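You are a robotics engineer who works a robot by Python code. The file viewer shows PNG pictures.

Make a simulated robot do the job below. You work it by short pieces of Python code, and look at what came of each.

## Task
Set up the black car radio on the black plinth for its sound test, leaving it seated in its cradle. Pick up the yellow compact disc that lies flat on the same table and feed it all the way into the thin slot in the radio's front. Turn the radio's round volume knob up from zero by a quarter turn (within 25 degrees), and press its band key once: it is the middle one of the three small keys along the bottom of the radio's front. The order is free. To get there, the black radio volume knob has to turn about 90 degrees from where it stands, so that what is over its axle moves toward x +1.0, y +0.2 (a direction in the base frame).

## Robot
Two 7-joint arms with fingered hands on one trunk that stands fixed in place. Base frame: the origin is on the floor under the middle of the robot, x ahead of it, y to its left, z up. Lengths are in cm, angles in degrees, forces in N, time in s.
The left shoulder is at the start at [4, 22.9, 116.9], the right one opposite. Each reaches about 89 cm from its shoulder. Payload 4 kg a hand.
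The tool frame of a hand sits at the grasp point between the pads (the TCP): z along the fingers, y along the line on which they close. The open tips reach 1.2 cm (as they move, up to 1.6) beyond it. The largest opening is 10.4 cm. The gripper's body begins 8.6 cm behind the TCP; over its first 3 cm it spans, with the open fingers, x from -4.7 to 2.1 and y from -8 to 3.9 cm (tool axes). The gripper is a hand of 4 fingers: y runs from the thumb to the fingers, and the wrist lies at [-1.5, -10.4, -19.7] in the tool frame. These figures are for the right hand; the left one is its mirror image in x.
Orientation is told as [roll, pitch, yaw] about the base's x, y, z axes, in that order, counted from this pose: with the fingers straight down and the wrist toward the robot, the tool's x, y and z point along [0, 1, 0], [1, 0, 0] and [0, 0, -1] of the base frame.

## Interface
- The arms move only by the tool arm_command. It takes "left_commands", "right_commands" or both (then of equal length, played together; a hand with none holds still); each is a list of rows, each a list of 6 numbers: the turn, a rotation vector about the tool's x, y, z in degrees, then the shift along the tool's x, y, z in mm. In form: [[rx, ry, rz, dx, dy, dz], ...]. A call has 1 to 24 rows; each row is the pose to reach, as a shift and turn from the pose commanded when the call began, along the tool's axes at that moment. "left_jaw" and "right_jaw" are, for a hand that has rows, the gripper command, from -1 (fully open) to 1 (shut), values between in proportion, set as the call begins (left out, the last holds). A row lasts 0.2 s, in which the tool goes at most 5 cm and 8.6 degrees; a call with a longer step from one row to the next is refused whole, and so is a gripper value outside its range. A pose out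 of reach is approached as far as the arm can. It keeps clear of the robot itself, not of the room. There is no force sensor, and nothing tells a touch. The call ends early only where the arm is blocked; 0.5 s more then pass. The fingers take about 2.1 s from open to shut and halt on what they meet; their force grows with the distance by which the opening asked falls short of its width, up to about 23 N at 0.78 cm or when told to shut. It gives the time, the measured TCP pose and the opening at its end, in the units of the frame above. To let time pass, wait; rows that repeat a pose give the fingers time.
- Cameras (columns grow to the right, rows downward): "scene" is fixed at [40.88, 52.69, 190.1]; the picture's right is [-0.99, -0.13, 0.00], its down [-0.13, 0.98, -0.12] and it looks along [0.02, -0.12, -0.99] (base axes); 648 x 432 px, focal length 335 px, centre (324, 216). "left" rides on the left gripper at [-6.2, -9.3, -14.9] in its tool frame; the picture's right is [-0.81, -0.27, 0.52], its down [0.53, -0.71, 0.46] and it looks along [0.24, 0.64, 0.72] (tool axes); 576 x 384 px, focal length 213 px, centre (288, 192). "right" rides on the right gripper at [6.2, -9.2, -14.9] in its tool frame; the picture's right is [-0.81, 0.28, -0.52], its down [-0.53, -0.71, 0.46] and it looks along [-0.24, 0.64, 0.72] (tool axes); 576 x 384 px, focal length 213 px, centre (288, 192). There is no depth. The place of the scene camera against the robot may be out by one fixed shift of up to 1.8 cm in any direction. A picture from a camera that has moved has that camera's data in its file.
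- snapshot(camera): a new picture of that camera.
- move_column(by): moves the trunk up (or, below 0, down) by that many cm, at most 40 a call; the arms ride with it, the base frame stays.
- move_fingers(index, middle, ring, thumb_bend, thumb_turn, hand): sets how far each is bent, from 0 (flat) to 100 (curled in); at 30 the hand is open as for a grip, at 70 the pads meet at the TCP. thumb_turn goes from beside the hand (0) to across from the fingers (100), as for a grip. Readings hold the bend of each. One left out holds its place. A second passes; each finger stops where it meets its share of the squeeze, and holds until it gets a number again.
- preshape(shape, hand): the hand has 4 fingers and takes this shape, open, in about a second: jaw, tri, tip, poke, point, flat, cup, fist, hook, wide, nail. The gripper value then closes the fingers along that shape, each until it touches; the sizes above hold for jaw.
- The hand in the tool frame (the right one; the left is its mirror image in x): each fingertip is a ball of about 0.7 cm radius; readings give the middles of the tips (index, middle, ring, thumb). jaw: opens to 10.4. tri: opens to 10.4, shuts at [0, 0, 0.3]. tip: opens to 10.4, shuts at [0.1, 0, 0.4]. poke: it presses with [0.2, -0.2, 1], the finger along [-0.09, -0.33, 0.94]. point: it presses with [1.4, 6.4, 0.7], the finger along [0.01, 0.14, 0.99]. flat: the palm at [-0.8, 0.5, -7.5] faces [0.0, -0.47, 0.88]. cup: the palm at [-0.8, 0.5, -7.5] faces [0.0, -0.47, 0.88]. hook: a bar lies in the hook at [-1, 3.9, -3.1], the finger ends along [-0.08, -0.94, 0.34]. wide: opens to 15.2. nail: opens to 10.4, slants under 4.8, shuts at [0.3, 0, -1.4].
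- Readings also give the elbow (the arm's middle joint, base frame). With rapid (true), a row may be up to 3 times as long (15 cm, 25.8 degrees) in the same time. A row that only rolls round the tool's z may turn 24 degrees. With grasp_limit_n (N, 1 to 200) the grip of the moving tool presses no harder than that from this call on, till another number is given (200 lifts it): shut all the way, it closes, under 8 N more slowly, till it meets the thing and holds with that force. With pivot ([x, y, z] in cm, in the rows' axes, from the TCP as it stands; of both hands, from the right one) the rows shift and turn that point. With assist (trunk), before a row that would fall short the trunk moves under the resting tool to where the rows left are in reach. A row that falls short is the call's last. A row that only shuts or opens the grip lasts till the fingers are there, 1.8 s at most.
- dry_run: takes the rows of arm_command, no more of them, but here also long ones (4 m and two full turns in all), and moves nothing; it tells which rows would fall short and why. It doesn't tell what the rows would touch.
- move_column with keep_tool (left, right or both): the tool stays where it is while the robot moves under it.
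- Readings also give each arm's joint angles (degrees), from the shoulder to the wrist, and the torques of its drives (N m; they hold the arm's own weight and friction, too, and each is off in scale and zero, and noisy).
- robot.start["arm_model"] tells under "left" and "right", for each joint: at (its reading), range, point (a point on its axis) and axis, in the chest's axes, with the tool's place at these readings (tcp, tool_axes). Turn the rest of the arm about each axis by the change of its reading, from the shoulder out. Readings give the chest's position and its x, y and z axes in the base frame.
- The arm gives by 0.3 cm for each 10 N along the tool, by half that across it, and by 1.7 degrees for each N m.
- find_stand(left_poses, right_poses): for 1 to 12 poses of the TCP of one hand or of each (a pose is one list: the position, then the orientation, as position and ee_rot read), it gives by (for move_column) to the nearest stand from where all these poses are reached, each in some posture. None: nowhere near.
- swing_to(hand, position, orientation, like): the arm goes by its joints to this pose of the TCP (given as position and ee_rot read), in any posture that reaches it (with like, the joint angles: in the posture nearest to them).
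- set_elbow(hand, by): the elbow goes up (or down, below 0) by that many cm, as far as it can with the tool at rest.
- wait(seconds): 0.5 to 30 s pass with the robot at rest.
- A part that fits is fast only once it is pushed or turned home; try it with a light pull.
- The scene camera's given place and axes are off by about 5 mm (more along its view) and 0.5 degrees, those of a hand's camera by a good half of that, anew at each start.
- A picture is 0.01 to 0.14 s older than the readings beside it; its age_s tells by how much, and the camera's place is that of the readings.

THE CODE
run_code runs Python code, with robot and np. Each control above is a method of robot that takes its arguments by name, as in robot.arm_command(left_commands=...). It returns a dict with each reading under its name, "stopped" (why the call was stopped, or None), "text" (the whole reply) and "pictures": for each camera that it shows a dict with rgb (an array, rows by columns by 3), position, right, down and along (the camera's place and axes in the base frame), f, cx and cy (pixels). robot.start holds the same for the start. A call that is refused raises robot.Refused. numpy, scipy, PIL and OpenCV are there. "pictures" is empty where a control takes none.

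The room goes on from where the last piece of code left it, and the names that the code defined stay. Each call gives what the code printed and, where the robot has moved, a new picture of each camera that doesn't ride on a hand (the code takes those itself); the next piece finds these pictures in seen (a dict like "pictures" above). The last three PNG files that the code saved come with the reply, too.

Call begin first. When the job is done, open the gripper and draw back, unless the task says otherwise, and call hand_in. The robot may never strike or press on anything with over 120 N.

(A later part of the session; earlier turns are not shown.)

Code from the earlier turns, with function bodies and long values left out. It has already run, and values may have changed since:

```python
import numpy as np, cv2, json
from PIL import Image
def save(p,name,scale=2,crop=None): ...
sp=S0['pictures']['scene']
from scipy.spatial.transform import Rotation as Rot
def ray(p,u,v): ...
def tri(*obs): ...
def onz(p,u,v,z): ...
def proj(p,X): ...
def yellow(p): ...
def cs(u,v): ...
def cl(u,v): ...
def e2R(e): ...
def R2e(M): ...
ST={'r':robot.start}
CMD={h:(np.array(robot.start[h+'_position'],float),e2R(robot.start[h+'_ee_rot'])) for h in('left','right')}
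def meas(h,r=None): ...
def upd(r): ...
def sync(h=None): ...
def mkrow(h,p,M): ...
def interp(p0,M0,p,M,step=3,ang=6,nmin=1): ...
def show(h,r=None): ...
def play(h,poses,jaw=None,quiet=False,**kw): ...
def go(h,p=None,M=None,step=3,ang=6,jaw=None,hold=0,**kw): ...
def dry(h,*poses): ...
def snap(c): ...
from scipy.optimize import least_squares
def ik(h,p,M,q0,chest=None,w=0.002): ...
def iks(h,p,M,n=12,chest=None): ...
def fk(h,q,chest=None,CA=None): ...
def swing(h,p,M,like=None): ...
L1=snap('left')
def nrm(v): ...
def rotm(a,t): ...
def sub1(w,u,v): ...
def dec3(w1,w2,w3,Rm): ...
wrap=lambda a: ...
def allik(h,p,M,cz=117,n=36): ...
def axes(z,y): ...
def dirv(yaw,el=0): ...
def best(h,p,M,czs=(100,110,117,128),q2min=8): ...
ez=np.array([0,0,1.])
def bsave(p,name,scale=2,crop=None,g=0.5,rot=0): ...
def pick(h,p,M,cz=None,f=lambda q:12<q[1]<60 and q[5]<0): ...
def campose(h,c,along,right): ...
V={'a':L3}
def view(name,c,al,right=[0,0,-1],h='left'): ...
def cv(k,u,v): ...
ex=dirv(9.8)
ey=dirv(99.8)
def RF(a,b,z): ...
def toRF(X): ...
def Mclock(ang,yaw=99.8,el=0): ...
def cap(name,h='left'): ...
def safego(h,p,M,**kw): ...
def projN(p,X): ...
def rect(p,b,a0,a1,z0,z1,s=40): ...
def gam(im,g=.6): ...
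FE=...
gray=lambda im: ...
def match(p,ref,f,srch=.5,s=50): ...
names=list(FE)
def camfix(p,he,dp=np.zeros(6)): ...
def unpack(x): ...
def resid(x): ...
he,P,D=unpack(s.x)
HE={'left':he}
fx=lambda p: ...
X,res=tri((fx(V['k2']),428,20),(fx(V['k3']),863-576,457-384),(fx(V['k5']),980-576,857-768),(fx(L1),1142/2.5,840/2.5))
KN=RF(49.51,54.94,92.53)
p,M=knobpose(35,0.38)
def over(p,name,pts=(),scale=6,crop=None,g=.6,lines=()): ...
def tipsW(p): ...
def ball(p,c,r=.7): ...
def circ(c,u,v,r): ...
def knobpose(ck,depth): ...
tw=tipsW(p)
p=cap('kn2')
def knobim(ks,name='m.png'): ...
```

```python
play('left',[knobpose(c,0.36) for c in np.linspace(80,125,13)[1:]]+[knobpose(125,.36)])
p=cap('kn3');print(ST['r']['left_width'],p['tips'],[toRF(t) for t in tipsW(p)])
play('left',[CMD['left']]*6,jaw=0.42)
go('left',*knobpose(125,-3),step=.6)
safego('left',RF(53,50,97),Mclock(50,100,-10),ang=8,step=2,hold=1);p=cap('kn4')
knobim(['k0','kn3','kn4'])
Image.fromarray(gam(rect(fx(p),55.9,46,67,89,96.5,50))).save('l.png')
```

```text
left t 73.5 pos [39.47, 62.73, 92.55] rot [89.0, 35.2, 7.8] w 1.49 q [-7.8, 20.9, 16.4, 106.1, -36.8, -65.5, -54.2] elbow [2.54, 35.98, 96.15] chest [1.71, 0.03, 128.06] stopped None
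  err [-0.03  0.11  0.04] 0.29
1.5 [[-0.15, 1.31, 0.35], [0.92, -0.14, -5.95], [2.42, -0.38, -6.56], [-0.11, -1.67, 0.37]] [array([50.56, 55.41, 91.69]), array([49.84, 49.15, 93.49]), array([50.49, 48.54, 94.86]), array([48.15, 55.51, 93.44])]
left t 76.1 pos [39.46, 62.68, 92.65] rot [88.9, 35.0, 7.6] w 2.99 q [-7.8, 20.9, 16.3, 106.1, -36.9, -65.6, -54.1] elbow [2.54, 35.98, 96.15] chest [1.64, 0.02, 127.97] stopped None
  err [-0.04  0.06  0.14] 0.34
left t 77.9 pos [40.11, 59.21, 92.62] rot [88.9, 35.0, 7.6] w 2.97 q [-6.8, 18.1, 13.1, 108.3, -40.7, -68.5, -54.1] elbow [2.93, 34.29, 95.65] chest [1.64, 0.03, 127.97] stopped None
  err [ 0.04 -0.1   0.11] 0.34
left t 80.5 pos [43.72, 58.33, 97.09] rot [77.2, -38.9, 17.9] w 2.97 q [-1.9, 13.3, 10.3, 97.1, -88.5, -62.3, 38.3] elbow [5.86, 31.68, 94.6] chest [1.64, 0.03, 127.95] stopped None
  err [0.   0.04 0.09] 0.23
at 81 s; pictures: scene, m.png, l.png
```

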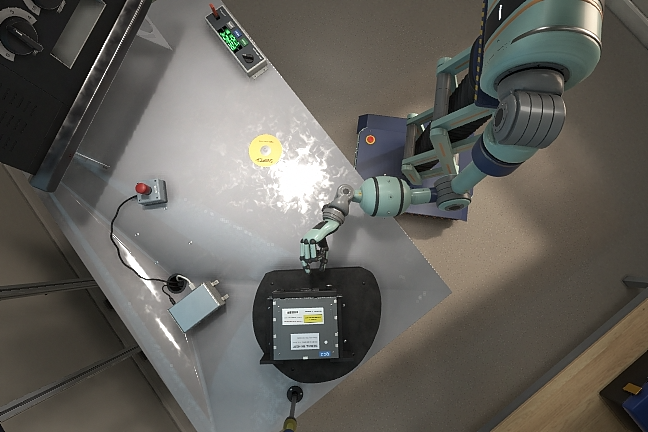

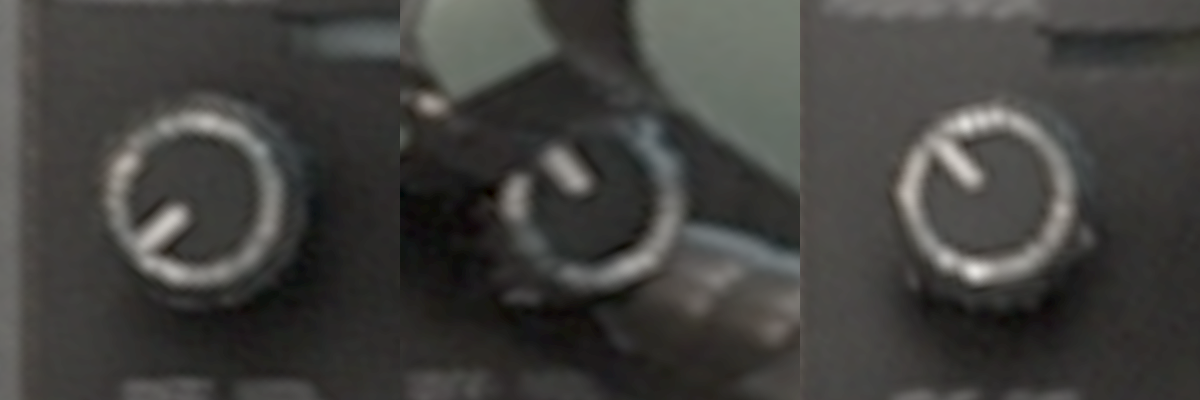

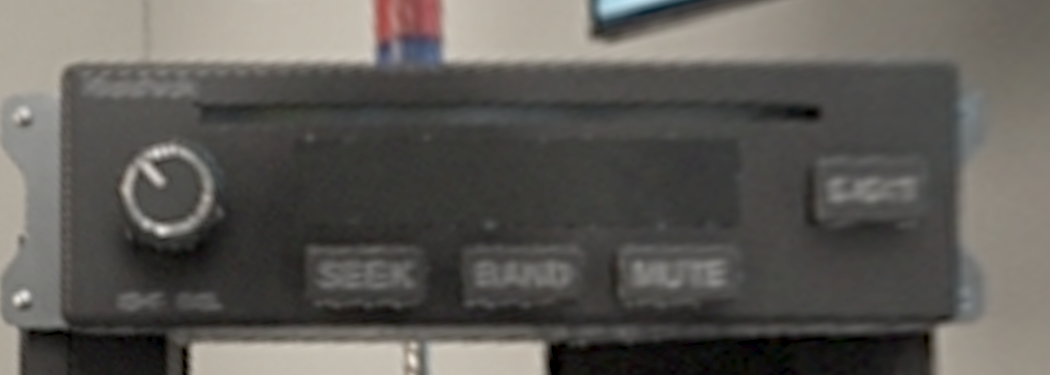

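```python
safego('left',RF(56,46,95),Mclock(80,88,0),ang=8,step=2)
r=upd(robot.preshape(shape='point',hand='left'));r=upd(robot.wait(seconds=1));print(r['left_bend'],r['left_fingertips']);p1=cap('pt')
r=upd(robot.preshape(shape='poke',hand='left'));print(r['left_bend'],r['left_fingertips'])
r=upd(robot.move_fingers(thumb_bend=100,thumb_turn=40,hand='left'));print(r['left_bend'],r['left_fingertips']);p2=cap('pk')
for p,n in((p1,'a.png'),(p2,'b.png')):
    tw=tipsW(p);over(fx(p),n,[tw[0],tw[3]],4,(170,100,450,340),lines=[ball(p,tw[0]),ball(p,tw[3])])
```

```text
left t 82.6 pos [47.3, 54.91, 94.97] rot [90.1, -10.1, -2.3] w 2.97 q [-6.7, 17.2, 5.8, 100.8, -76.4, -48.8, 7.4] elbow [3.0, 33.52, 95.22] chest [1.64, 0.03, 127.95] stopped None
  err [-0.05  0.05 -0.03] 0.32
[29.0, 100.0, 100.0, 99.0, 87.0] [[-1.41, 6.2, 0.05], [0.99, -0.71, -5.81], [2.5, -1.05, -6.35], [-1.85, 3.09, -2.86]]
[70.0, 92.0, 92.0, 100.0, 95.0] [[-0.22, 0.27, 0.4], [0.91, -0.25, -4.5], [2.46, -0.88, -5.06], [-1.03, 0.0, -3.95]]
[71.0, 93.0, 95.0, 100.0, 85.0] [[-0.23, 0.17, 0.35], [0.92, -0.4, -4.66], [2.47, -0.63, -5.53], [-1.85, 1.34, -2.88]]
at 89 s; pictures: scene, a.png, b.png
```

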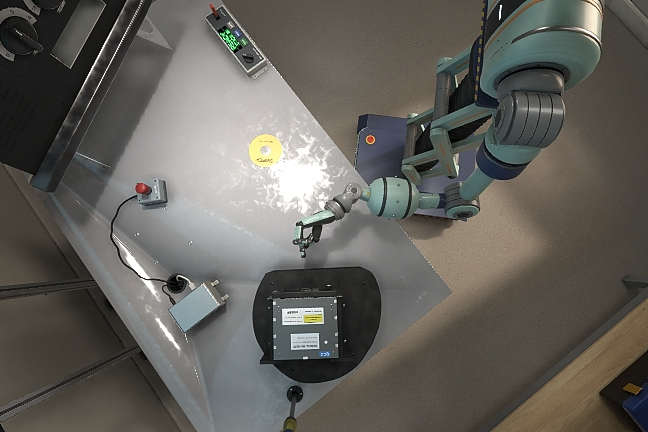

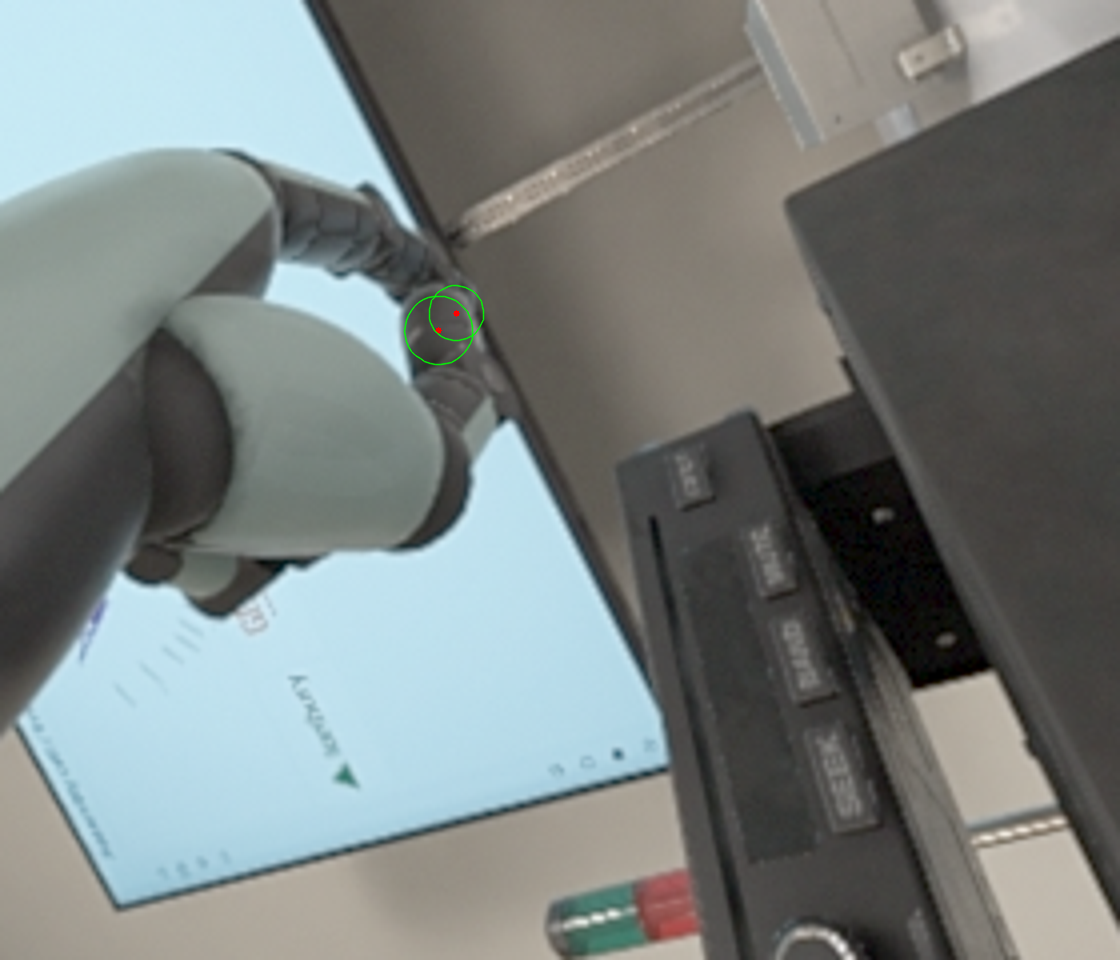

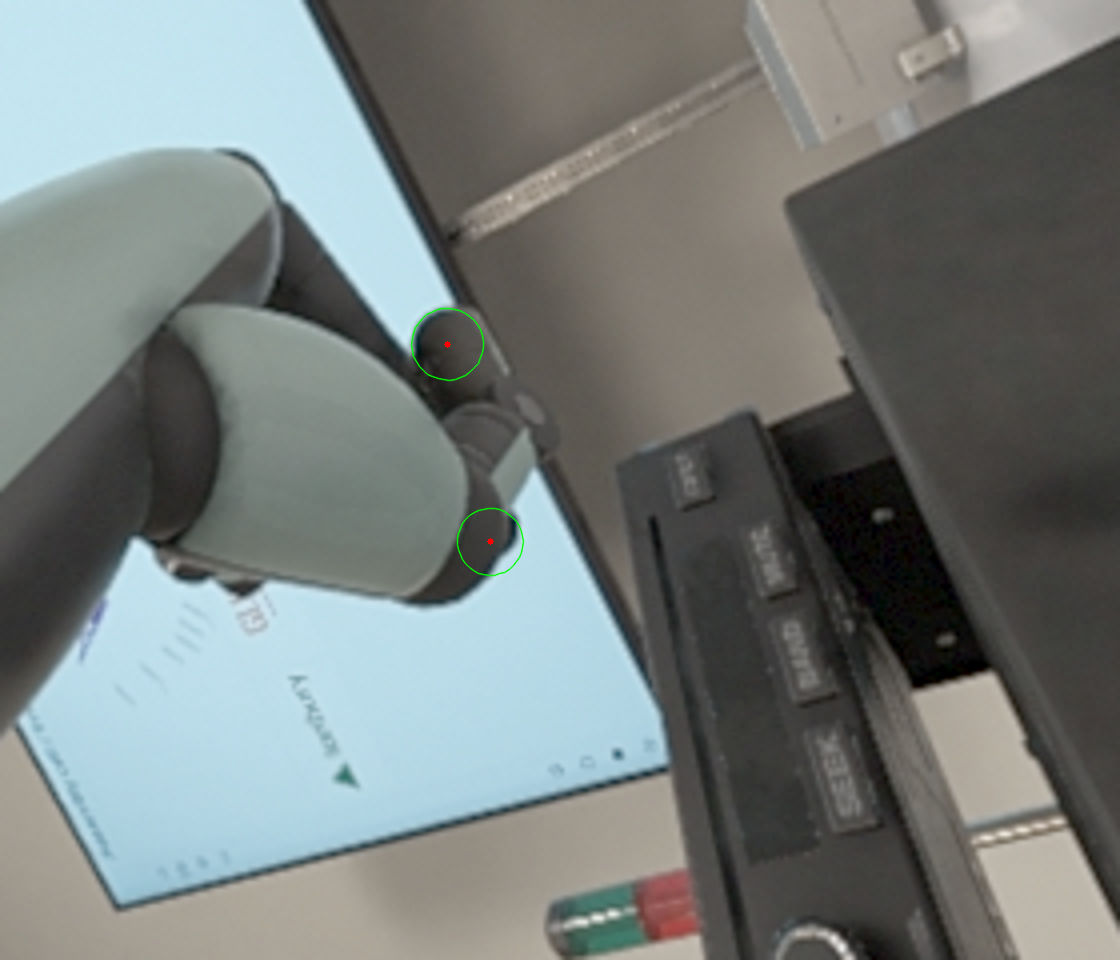

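```python
BAND=RF(56.52,55.68,90.94)
TIP=np.array([-0.23,0.2,0.36])
Mk=Mclock(85,90,0)
def keypose(d): return BAND+ey*(d-0.68)-Mk@TIP,Mk
safego('left',*keypose(-4),step=2)
go('left',*keypose(-0.5),step=.6,hold=1)
p=cap('b0');tw=tipsW(p);print([toRF(t) for t in tw])
def keyrect(a,b=55.68,w=1.2,hh=.55,z=90.94): return np.array([RF(a-w,b,z-hh),RF(a+w,b,z-hh),RF(a+w,b,z+hh),RF(a-w,b,z+hh),RF(a-w,b,z-hh)])
over(fx(p),'l.png',[tw[0],BAND],9,(240,170,360,290),lines=[ball(p,tw[0]),keyrect(56.52),keyrect(53.44)])
```

```text
left t 90.4 pos [46.81, 59.81, 91.11] rot [90.1, -5.1, 0.0] w 3.84 q [-5.5, 20.1, 8.0, 91.6, -75.5, -46.4, 9.8] elbow [3.72, 35.23, 95.58] chest [1.65, 0.06, 127.95] stopped None
  err [ 0.01  0.29 -0.04] 0.1
left t 92.1 pos [46.2, 63.18, 91.27] rot [90.0, -5.1, 0.1] w 3.87 q [-6.0, 22.9, 10.4, 89.4, -74.0, -43.7, 11.9] elbow [3.84, 36.98, 96.42] chest [1.66, 0.03, 127.94] stopped None
  err [0.   0.22 0.12] 0.1
[array([56.65, 54.8 , 91.18]), array([55.02, 49.88, 92.15]), array([54.51, 49.09, 93.67]), array([59.07, 50.16, 89.66])]
at 93 s; pictures: scene, l.png
```

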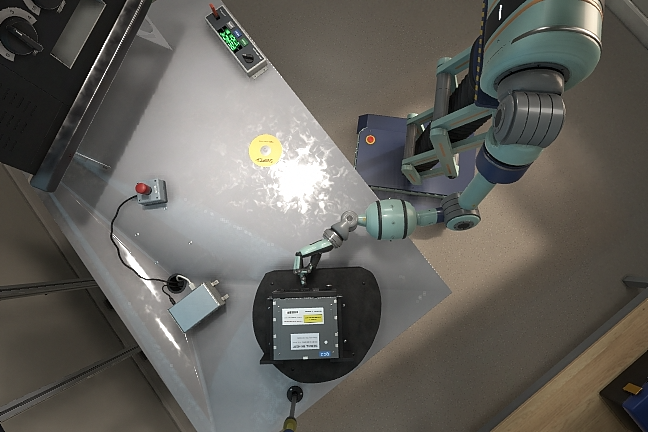

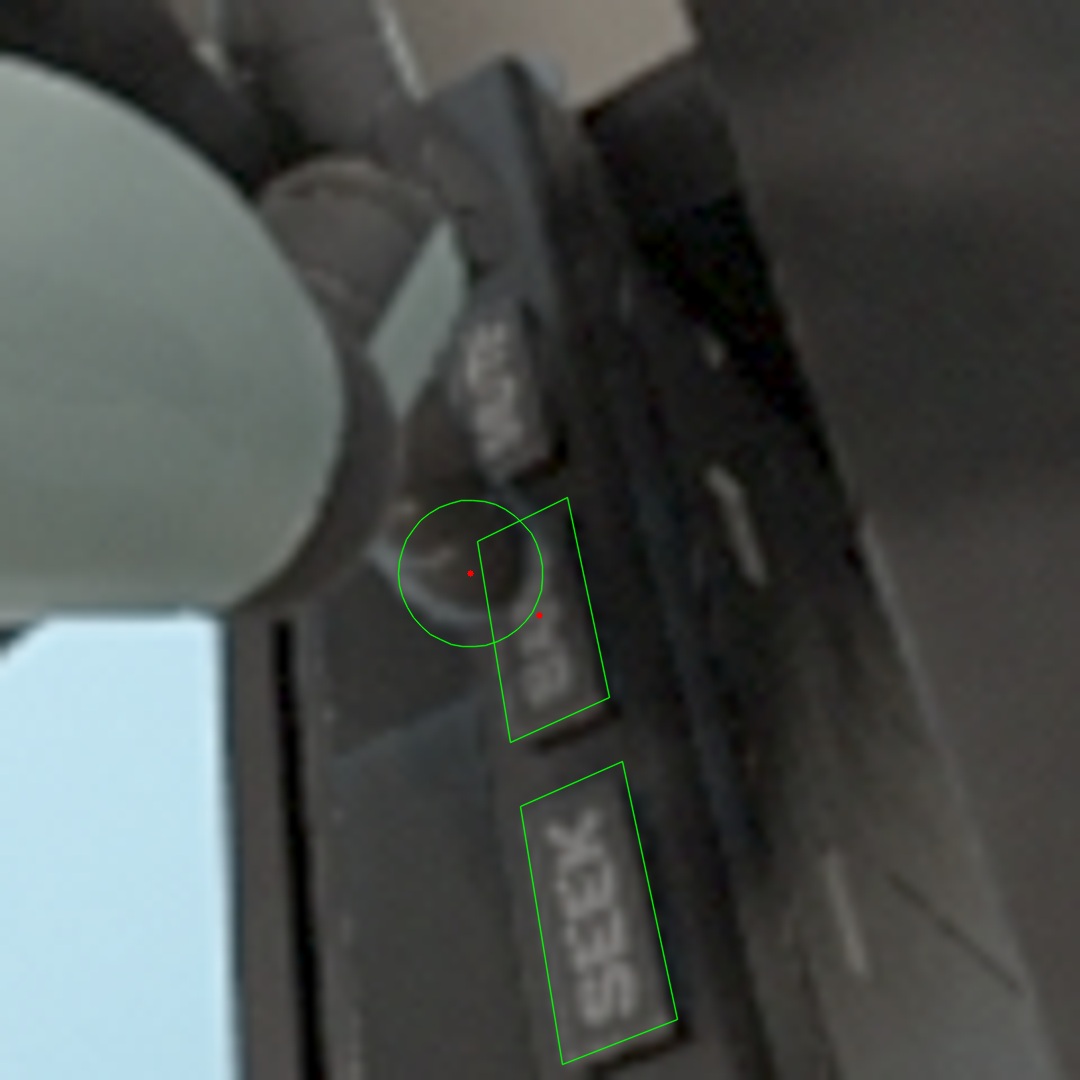

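```python
def keypose(d): return BAND+ey*(d-0.68)-Mk@TIP-0.17*ez-0.05*ex,Mk
go('left',*keypose(-0.6),step=.3)
go('left',*keypose(0.42),step=.25,hold=1)
p=cap('b1');tw=tipsW(p);print([toRF(t) for t in tw],ST['r']['left_bend'],ST['r']['left_joint torques'])
over(fx(p),'l.png',[tw[0],BAND],9,(240,170,360,290),lines=[ball(p,tw[0]),keyrect(56.52),keyrect(53.44)])
Image.fromarray(gam(np.vstack([rect(fx(V[k]),55.68,51.5,61.5,89.5,92.5,100) for k in('b0','b1')]),.5)).save('m.png')
```

```text
left t 93.1 pos [46.18, 62.69, 90.95] rot [90.0, -5.1, 0.0] w 3.87 q [-6.0, 22.7, 10.1, 89.3, -74.5, -43.9, 12.2] elbow [3.6, 37.04, 96.21] chest [1.65, 0.03, 127.94] stopped None
  err [ 0.01 -0.17 -0.03] 0.03
left t 94.4 pos [46.14, 63.7, 91.1] rot [90.0, -5.1, 0.0] w 3.87 q [-6.1, 23.6, 10.7, 88.5, -74.3, -43.1, 13.1] elbow [3.72, 37.02, 96.48] chest [1.64, -0.03, 127.95] stopped None
  err [ 0.15 -0.16  0.12] 0.03
[array([56.59, 55.26, 91.  ]), array([55.04, 50.41, 91.98]), array([54.53, 49.61, 93.5 ]), array([59.1 , 50.68, 89.49])] [71.0, 93.0, 95.0, 100.0, 92.0] [5.67, 11.07, 4.6, 5.28, -0.49, -0.51, 0.1]
at 95 s; pictures: scene, l.png, m.png
```

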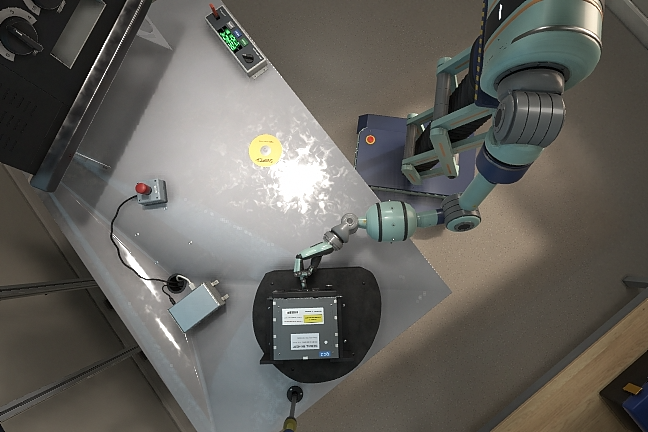

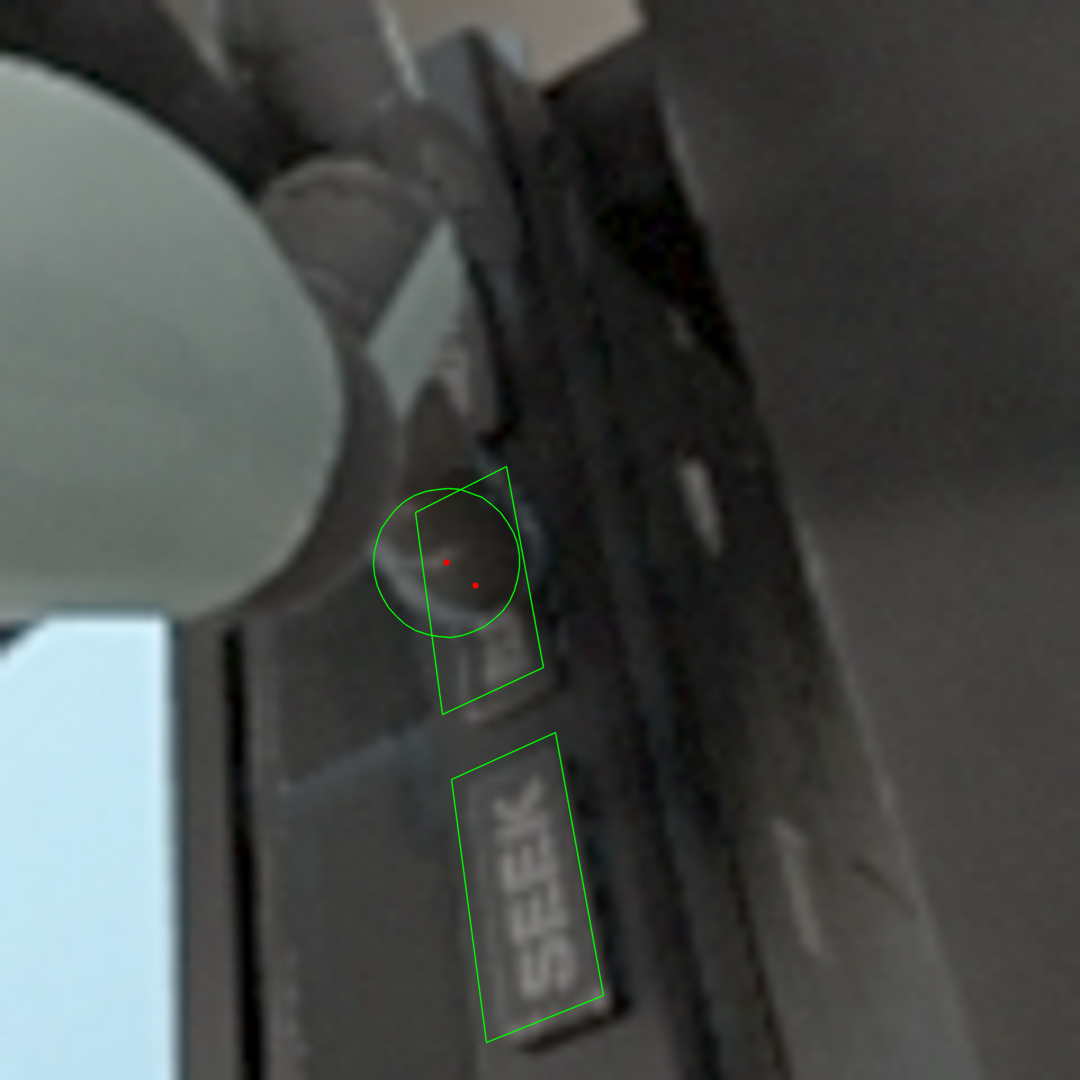

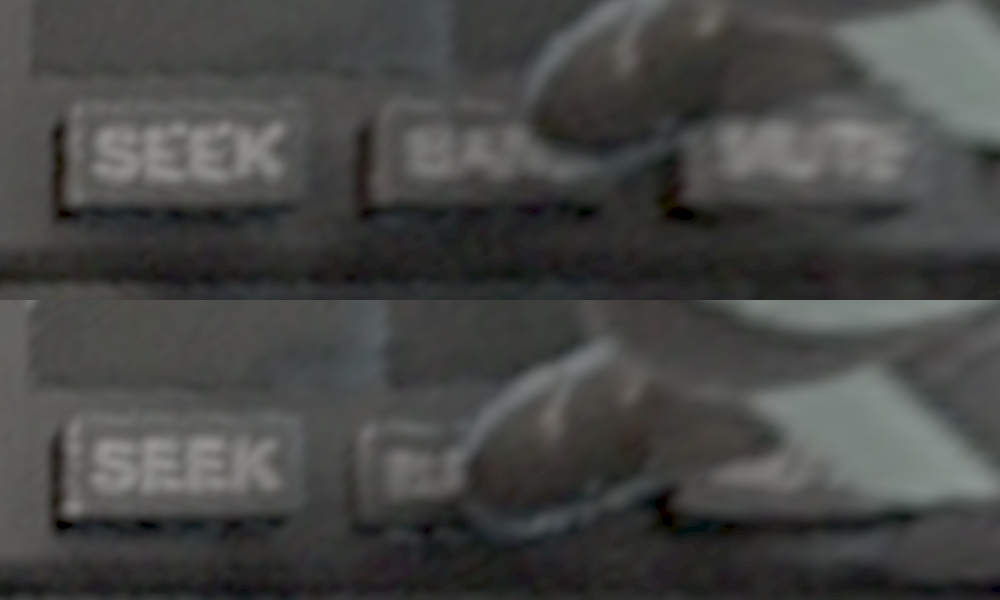

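```python
go('left',*keypose(0.68),step=.15,hold=1)
p=cap('b2');tw=tipsW(p);print([toRF(t) for t in tw],ST['r']['left_bend'],ST['r']['left_joint torques'])
go('left',*keypose(-3),step=1.0)
p=cap('b3');print(ST['r']['left_joint torques'])
Image.fromarray(gam(np.vstack([rect(fx(V[k]),55.68,51.5,61.5,89.5,92.5,100) for k in('b0','b1','b2','b3')]),.5)).save('m.png')
Image.fromarray(gam(rect(fx(p),55.9,46,67,89,96.5,50))).save('l.png')
```

```text
left t 95.6 pos [46.05, 64.06, 91.07] rot [89.9, -5.1, -0.3] w 3.87 q [-6.2, 23.8, 10.9, 88.4, -74.1, -42.8, 13.2] elbow [3.3, 37.42, 96.56] chest [1.66, -0.02, 127.94] stopped None
  err [ 0.1  -0.06  0.09] 0.33
[array([56.57, 55.63, 90.98]), array([54.99, 50.79, 91.97]), array([54.48, 50.  , 93.49]), array([59.04, 51.03, 89.48])] [70.0, 93.0, 95.0, 100.0, 92.0] [5.68, 11.6, 5.07, 5.77, -0.62, -0.75, 0.01]
left t 97.5 pos [46.65, 60.57, 91.09] rot [90.0, -5.1, 0.0] w 3.87 q [-5.7, 20.5, 8.8, 91.2, -75.3, -45.6, 10.2] elbow [4.0, 35.45, 95.82] chest [1.65, 0.02, 127.95] stopped None
  err [0.07 0.08 0.11] 0.03
[5.79, 9.39, 2.88, 6.13, -0.63, -0.15, 0.1]
at 98 s; pictures: scene, m.png, l.png
```

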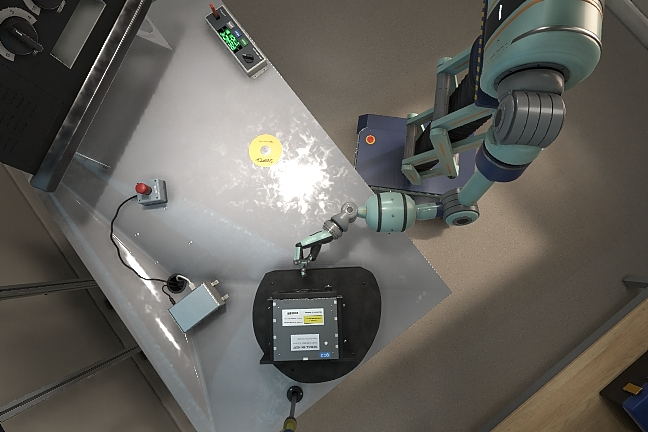

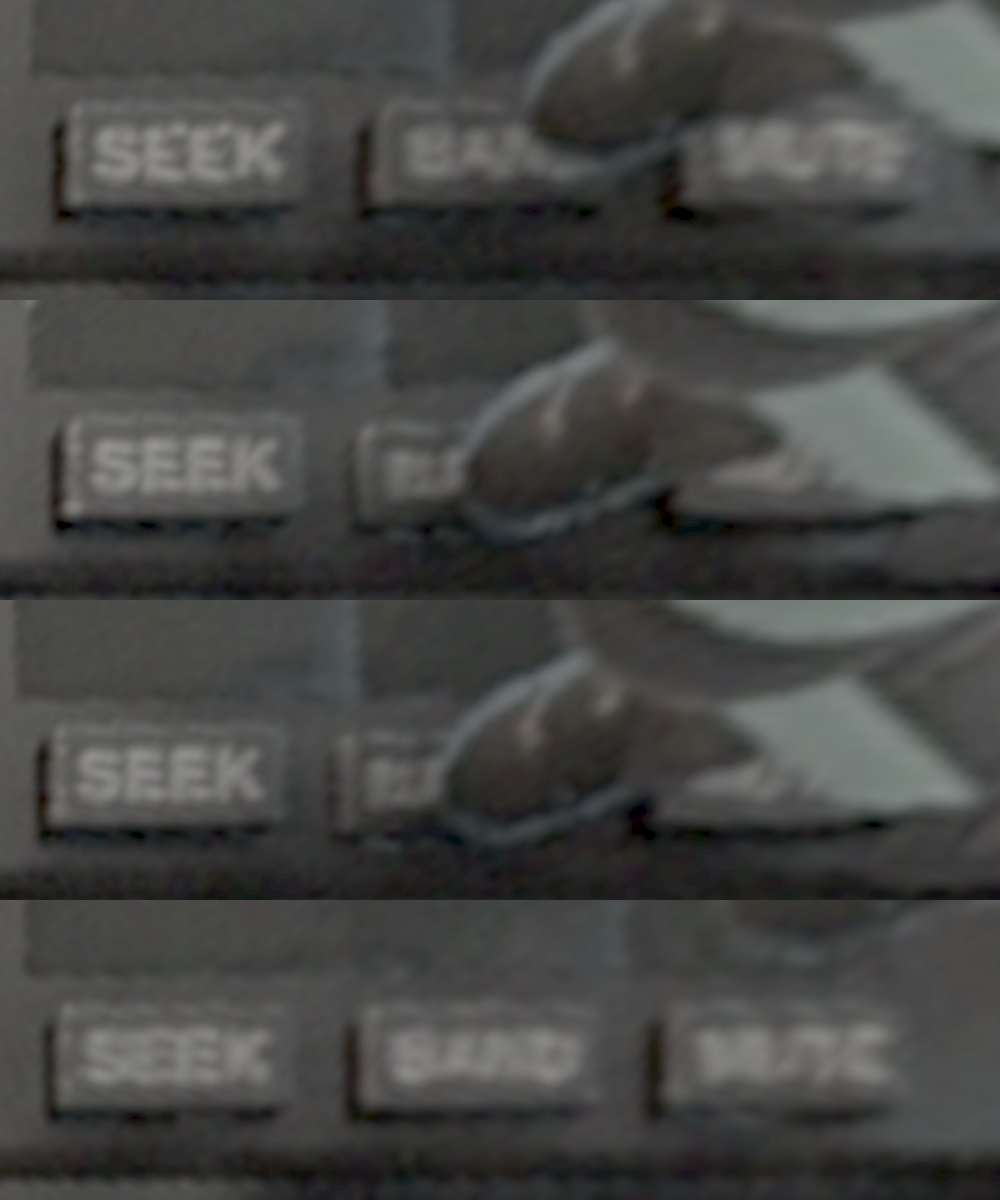

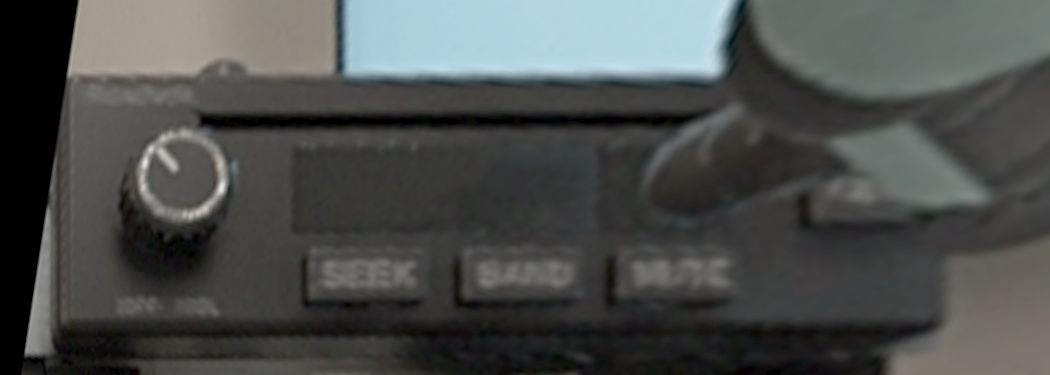

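```python
FE2={n:(tuple(toRF(X)),FE[n][1],FE[n][2]) for n,X in zip(names,P)}
ref=fx(V['b0'])
for k in('b0','b1','b2','b3'):
    p=fx(V[k]);out=[]
    for n,f in {'seek':((53.44,55.7,90.97),1.1,.5),'bandL':((55.5,55.68,90.97),.42,.5),'disp':((52.0,56.1,92.0),.5,.5)}.items():
        uv,mx=match(p,ref,f,.5,100)
        o,d=ray(p,*uv);X=o+d*((f[0][1]-o@ey)/(d@ey));dl=toRF(X)-np.array(f[0]);dr=toRF(d)
        sl=np.array([dr[0]/dr[1],dr[2]/dr[1]])
        out.append((n,np.round(dl[[0,2]],3),round(mx,2),'slope',sl,'depth',round(float(-(dl[[0,2]]@sl)/(sl@sl)),3)))
    print(k);[print('   ',o) for o in out]
S1=snap('scene')
a=gray(sp['rgb']);b=gray(S1['rgb'])
print(cv2.phaseCorrelate(a[303:358,275:337],b[303:358,275:337]))
Image.fromarray(np.hstack([cv2.resize(gam(x['rgb'][280:375,255:355]),None,fx=7,fy=7,interpolation=cv2.INTER_CUBIC) for x in(sp,S1)])).save('m.png')
```

```text
b0
    ('seek', array([0., 0.]), 1.0, 'slope', array([0.56, 0.46]), 'depth', -0.0)
    ('bandL', array([0., 0.]), 1.0, 'slope', array([0.7 , 0.46]), 'depth', -0.0)
    ('disp', array([0., 0.]), 1.0, 'slope', array([0.44, 0.52]), 'depth', -0.0)
b1
    ('seek', array([-0.02, -0.11]), 0.95, 'slope', array([0.59, 0.5 ]), 'depth', 0.112)
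    ('bandL', array([-0.19, -0.18]), 0.83, 'slope', array([0.73, 0.5 ]), 'depth', 0.292)
    ('disp', array([-0.01, -0.11]), 0.96, 'slope', array([0.47, 0.56]), 'depth', 0.124)
b2
    ('seek', array([-0.18, -0.2 ]), 0.94, 'slope', array([0.59, 0.5 ]), 'depth', 0.344)
    ('bandL', array([-0.38, -0.28]), 0.84, 'slope', array([0.73, 0.49]), 'depth', 0.534)
    ('disp', array([-0.14, -0.21]), 0.97, 'slope', array([0.47, 0.56]), 'depth', 0.342)
b3
    ('seek', array([-0.12, -0.03]), 0.95, 'slope', array([0.47, 0.39]), 'depth', 0.182)
    ('bandL', array([-0.14, -0.05]), 0.98, 'slope', array([0.59, 0.39]), 'depth', 0.204)
    ('disp', array([-0.12, -0.02]), 0.95, 'slope', array([0.38, 0.44]), 'depth', 0.16)
((-0.0009635707789357184, 1.0422387601625687), 0.9573853399604559)
at 98 s; pictures: m.png
```

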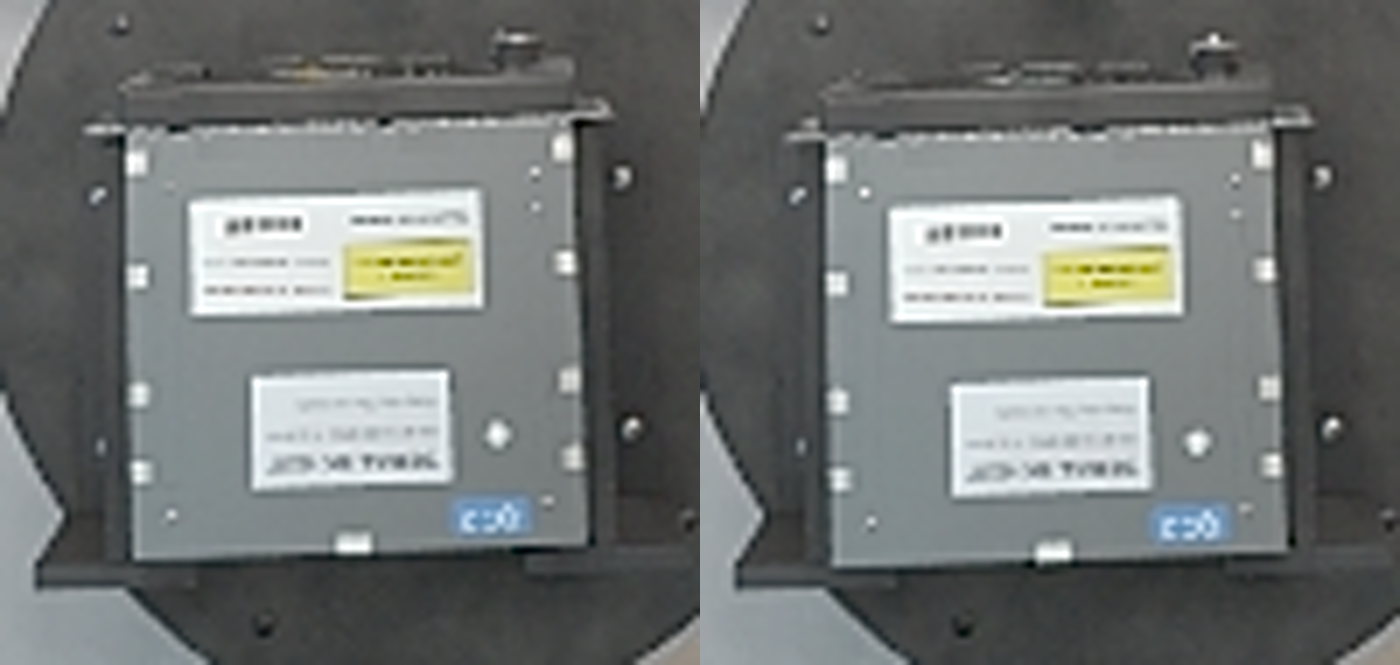

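```python
go('left',RF(54,42,100),Mclock(60,85,-10),step=2.5)
r=upd(robot.preshape(shape='tri',hand='left'));print(r['left_bend'],r['left_fingertips'])
r=play('left',[CMD['left']]*9,jaw=1,grasp_limit_n=200,quiet=True);r=upd(robot.wait(seconds=1));print(r['left_width'],r['left_bend'],r['left_fingertips'])
p=cap('tri');tw=tipsW(p);over(fx(p),'a.png',tw,6,(200,120,380,300),lines=[ball(p,t) for t in tw])
safego('left',[60,30,98],[0,-10,20],step=3,ang=8,jaw=0.4,hold=1)
p=cap('d0');bsave(p,'l.png',2.5,g=.9)
```

```text
left t 100.1 pos [46.03, 50.7, 99.85] rot [78.3, -31.7, 1.0] w 3.87 q [-8.3, 11.6, 6.1, 112.8, -78.9, -51.4, 21.9] elbow [1.97, 29.99, 94.21] chest [1.59, 0.03, 127.84] stopped None
  err [-0.03  0.12 -0.15] 0.28
[33.0, 35.0, 95.0, 34.0, 97.0] [[-0.57, 5.32, 0.47], [0.94, 5.23, 0.46], [2.47, -0.63, -5.53], [-0.23, -5.62, 0.31]]
0.01 [67.0, 70.0, 95.0, 70.0, 100.0] [[-0.75, 1.02, 0.39], [0.8, 0.43, 0.44], [2.47, -0.63, -5.53], [0.05, -0.58, 0.4]]
left t 112.5 pos [60.21, 29.69, 97.82] rot [0.0, -9.8, 19.9] w 2.96 q [22.2, 12.1, -3.5, 109.7, -4.6, -86.9, 22.2] elbow [19.26, 30.01, 97.99] chest [1.71, -0.0, 127.92] stopped None
  err [ 0.21 -0.31 -0.18] 0.22
at 113 s; pictures: scene, a.png, l.png
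```

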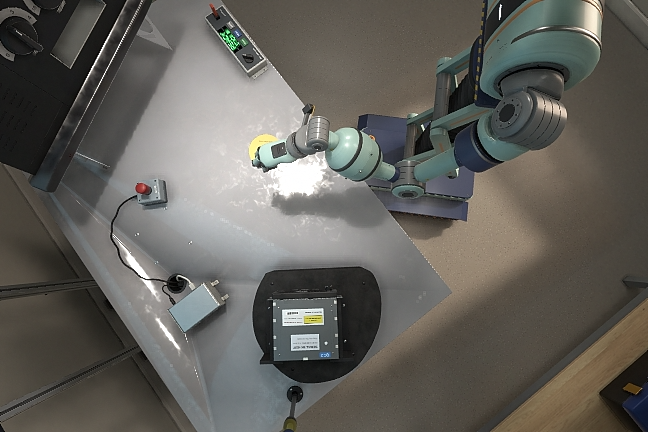

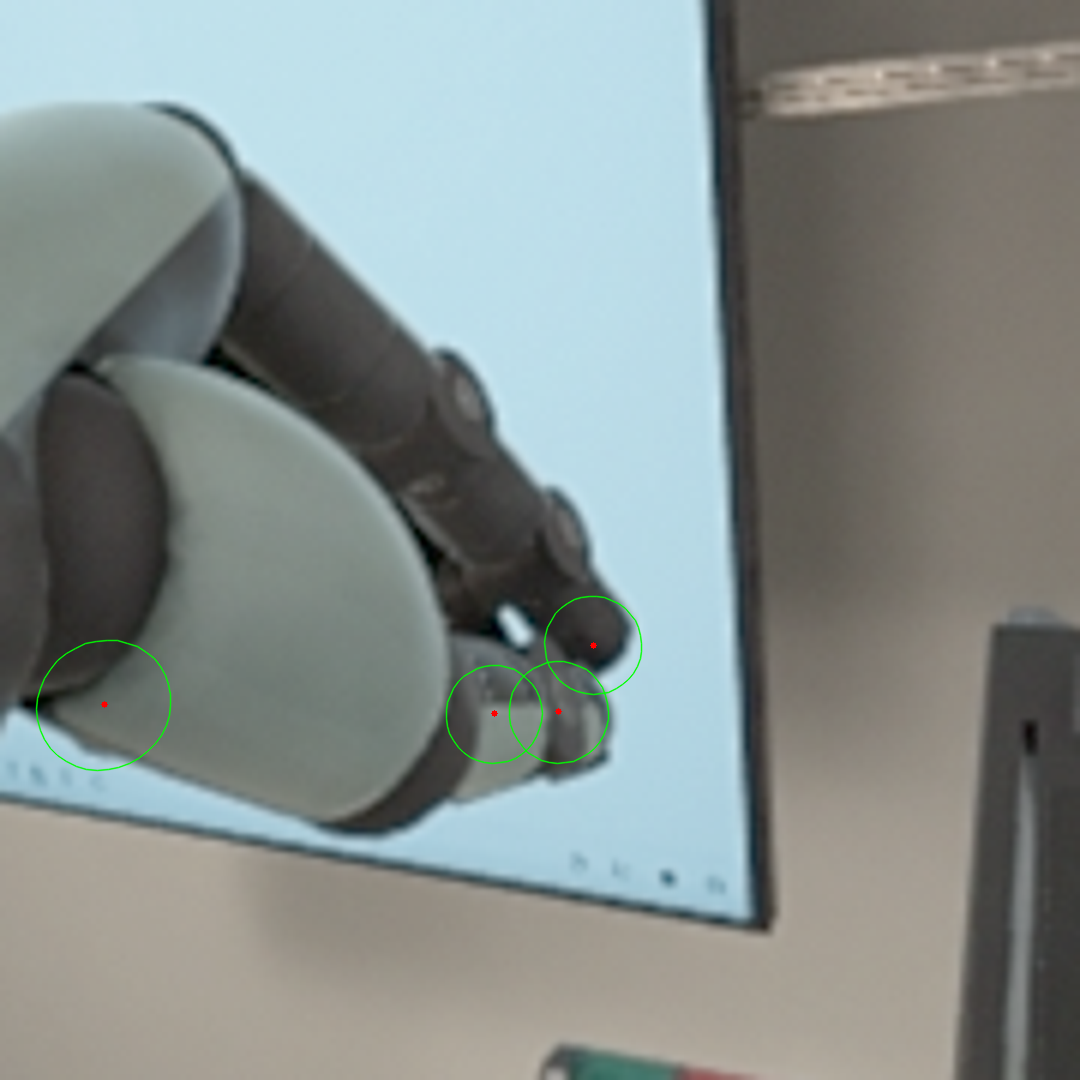

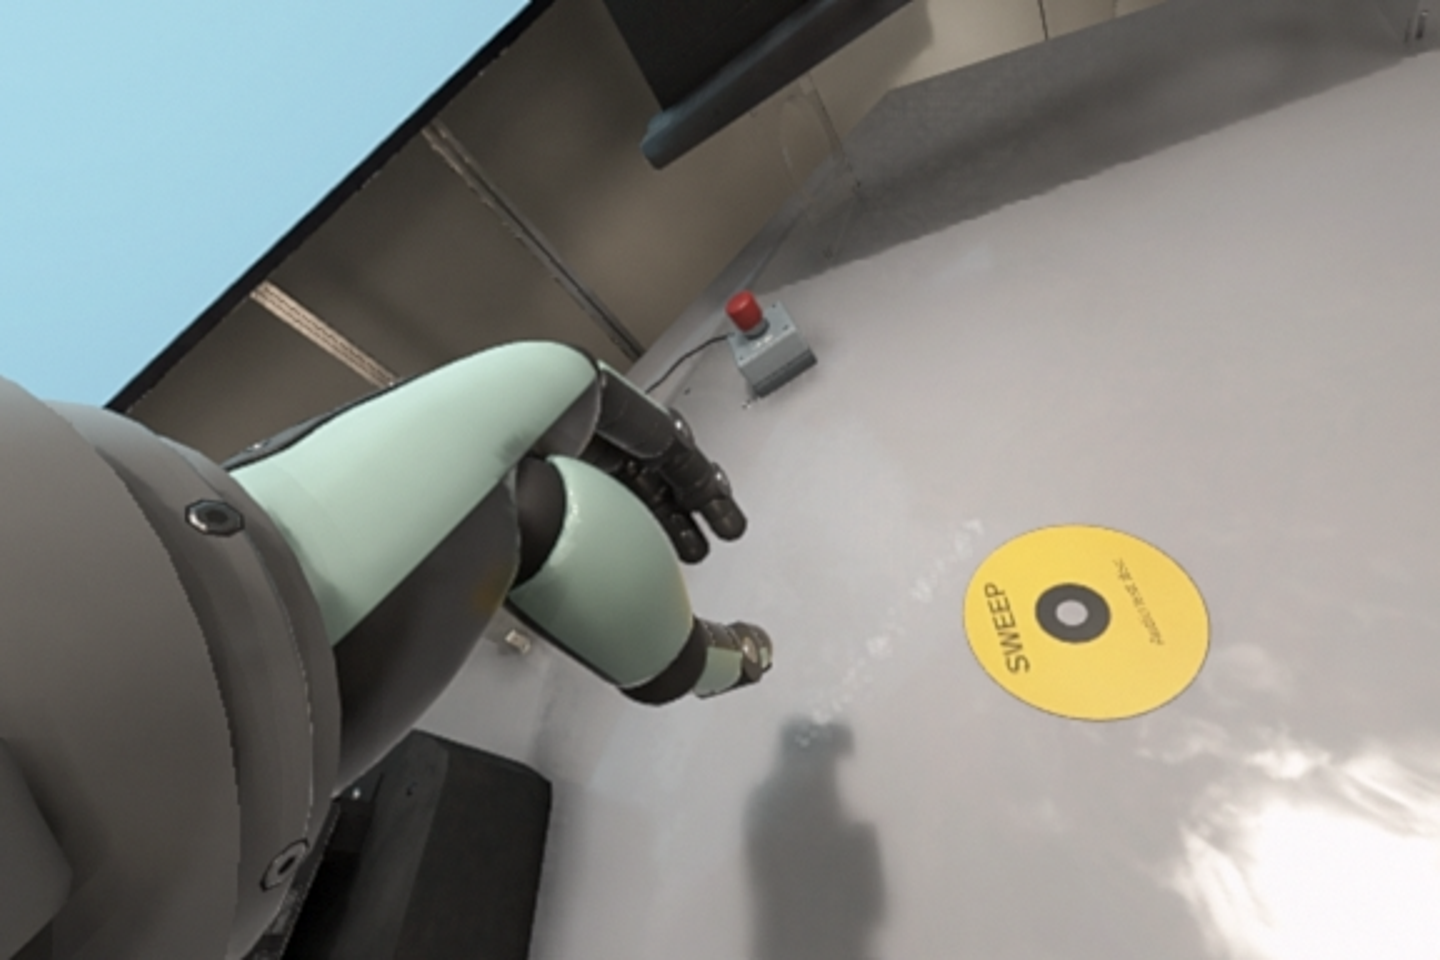

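```python
safego('left',[68,30,85],[0,-20,20],step=3,ang=8,hold=1);cap('d1')
safego('left',[60,22,86],[0,0,-10],step=3,ang=8,hold=1);cap('d2')
from skimage import measure
```

```text
left t 115.6 pos [67.84, 30.06, 85.14] rot [0.0, -20.0, 20.0] w 2.96 q [21.7, 13.8, -12.3, 82.1, -14.9, -51.7, 38.9] elbow [19.36, 30.63, 97.7] chest [1.72, 0.03, 128.03] stopped None
  err [-0.16  0.06  0.14] 0.0
left t 117.6 pos [59.77, 21.84, 86.13] rot [0.2, 0.1, -10.2] w 2.96 q [23.4, 23.8, -22.0, 94.4, 22.5, -70.2, 12.9] elbow [19.23, 35.75, 99.71] chest [1.74, -0.02, 127.99] stopped None
  err [-0.23 -0.16  0.13] 0.3
Traceback (most recent call last):
  File "code31", line 4, in <module>
    from skimage import measure
ModuleNotFoundError: No module named 'skimage'
at 118 s; pictures: scene
```

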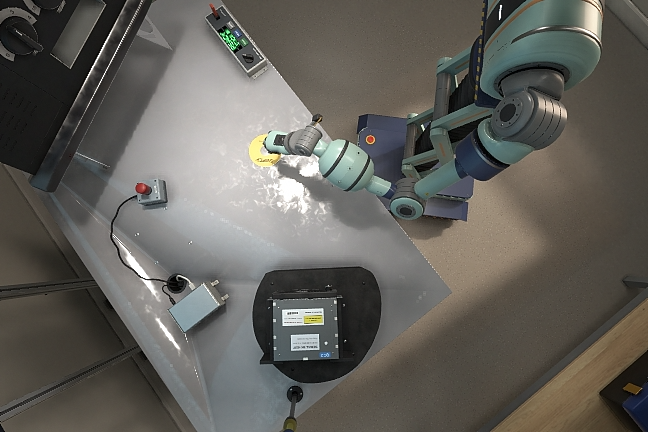

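```python
from scipy import ndimage as ndi
def yedge(p):
    im=p['rgb'].astype(np.float32);y=(im[...,0]+im[...,1])/2-im[...,2]
    c=yellow(p).astype(float);ctr=c.mean(0);out=[]
    for q in c[::2]:
        d=nrm(q-ctr);t=np.linspace(-4,4,33);pts=q+t[:,None]*d
        v=ndi.map_coordinates(y,[pts[:,1],pts[:,0]],order=1)
        hi,lo=v[:4].mean(),v[-4:].mean()
        if hi-lo<30:continue
        i=np.where(v>(hi+lo)/2)[0][-1]
        if i>=32:continue
        f=(v[i]-(hi+lo)/2)/(v[i]-v[i+1]);out.append(pts[i]+f*(pts[i+1]-pts[i]))
    return np.array(out)
def backN(p,uv,c,n):
    d=np.array(p['along'])+np.outer((uv[:,0]-p['cx'])/p['f'],p['right'])+np.outer((uv[:,1]-p['cy'])/p['f'],p['down'])
    t=((c-p['position'])@n)/(d@n);return p['position']+d*t[:,None]
E=[(fx(V[k]),yedge(V[k])) for k in('d0','d1','d2')]
def f(x): return np.concatenate([np.linalg.norm(backN(p,e,x[:3],ez)-x[:3],axis=1)-x[3] for p,e in E])
s=least_squares(f,[67,20,75,6],loss='soft_l1',f_scale=.1);print(s.x,np.median(abs(s.fun)))
for p,e in E:
    s1=least_squares(lambda x:np.linalg.norm(backN(p,e,x,ez)-x,axis=1)-6.0,[67,20,75],loss='soft_l1',f_scale=.05);print(s1.x,np.median(abs(s1.fun)))
R1=cap('r1','right');bsave(R1,'r.png',2.5,g=.8);bsave(V['d1'],'a.png',2,g=.9);bsave(V['d2'],'b.png',2,g=.9)
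```

```text
[67.6  20.49 76.07  5.96] 0.018305879441712136
[67.7  20.5  75.88] 0.007337415591827323
[67.63 20.52 75.98] 0.008631710499726886
[67.8  20.44 75.8 ] 0.033914727474062545
at 119 s; pictures: scene, r.png, a.png, b.png
```

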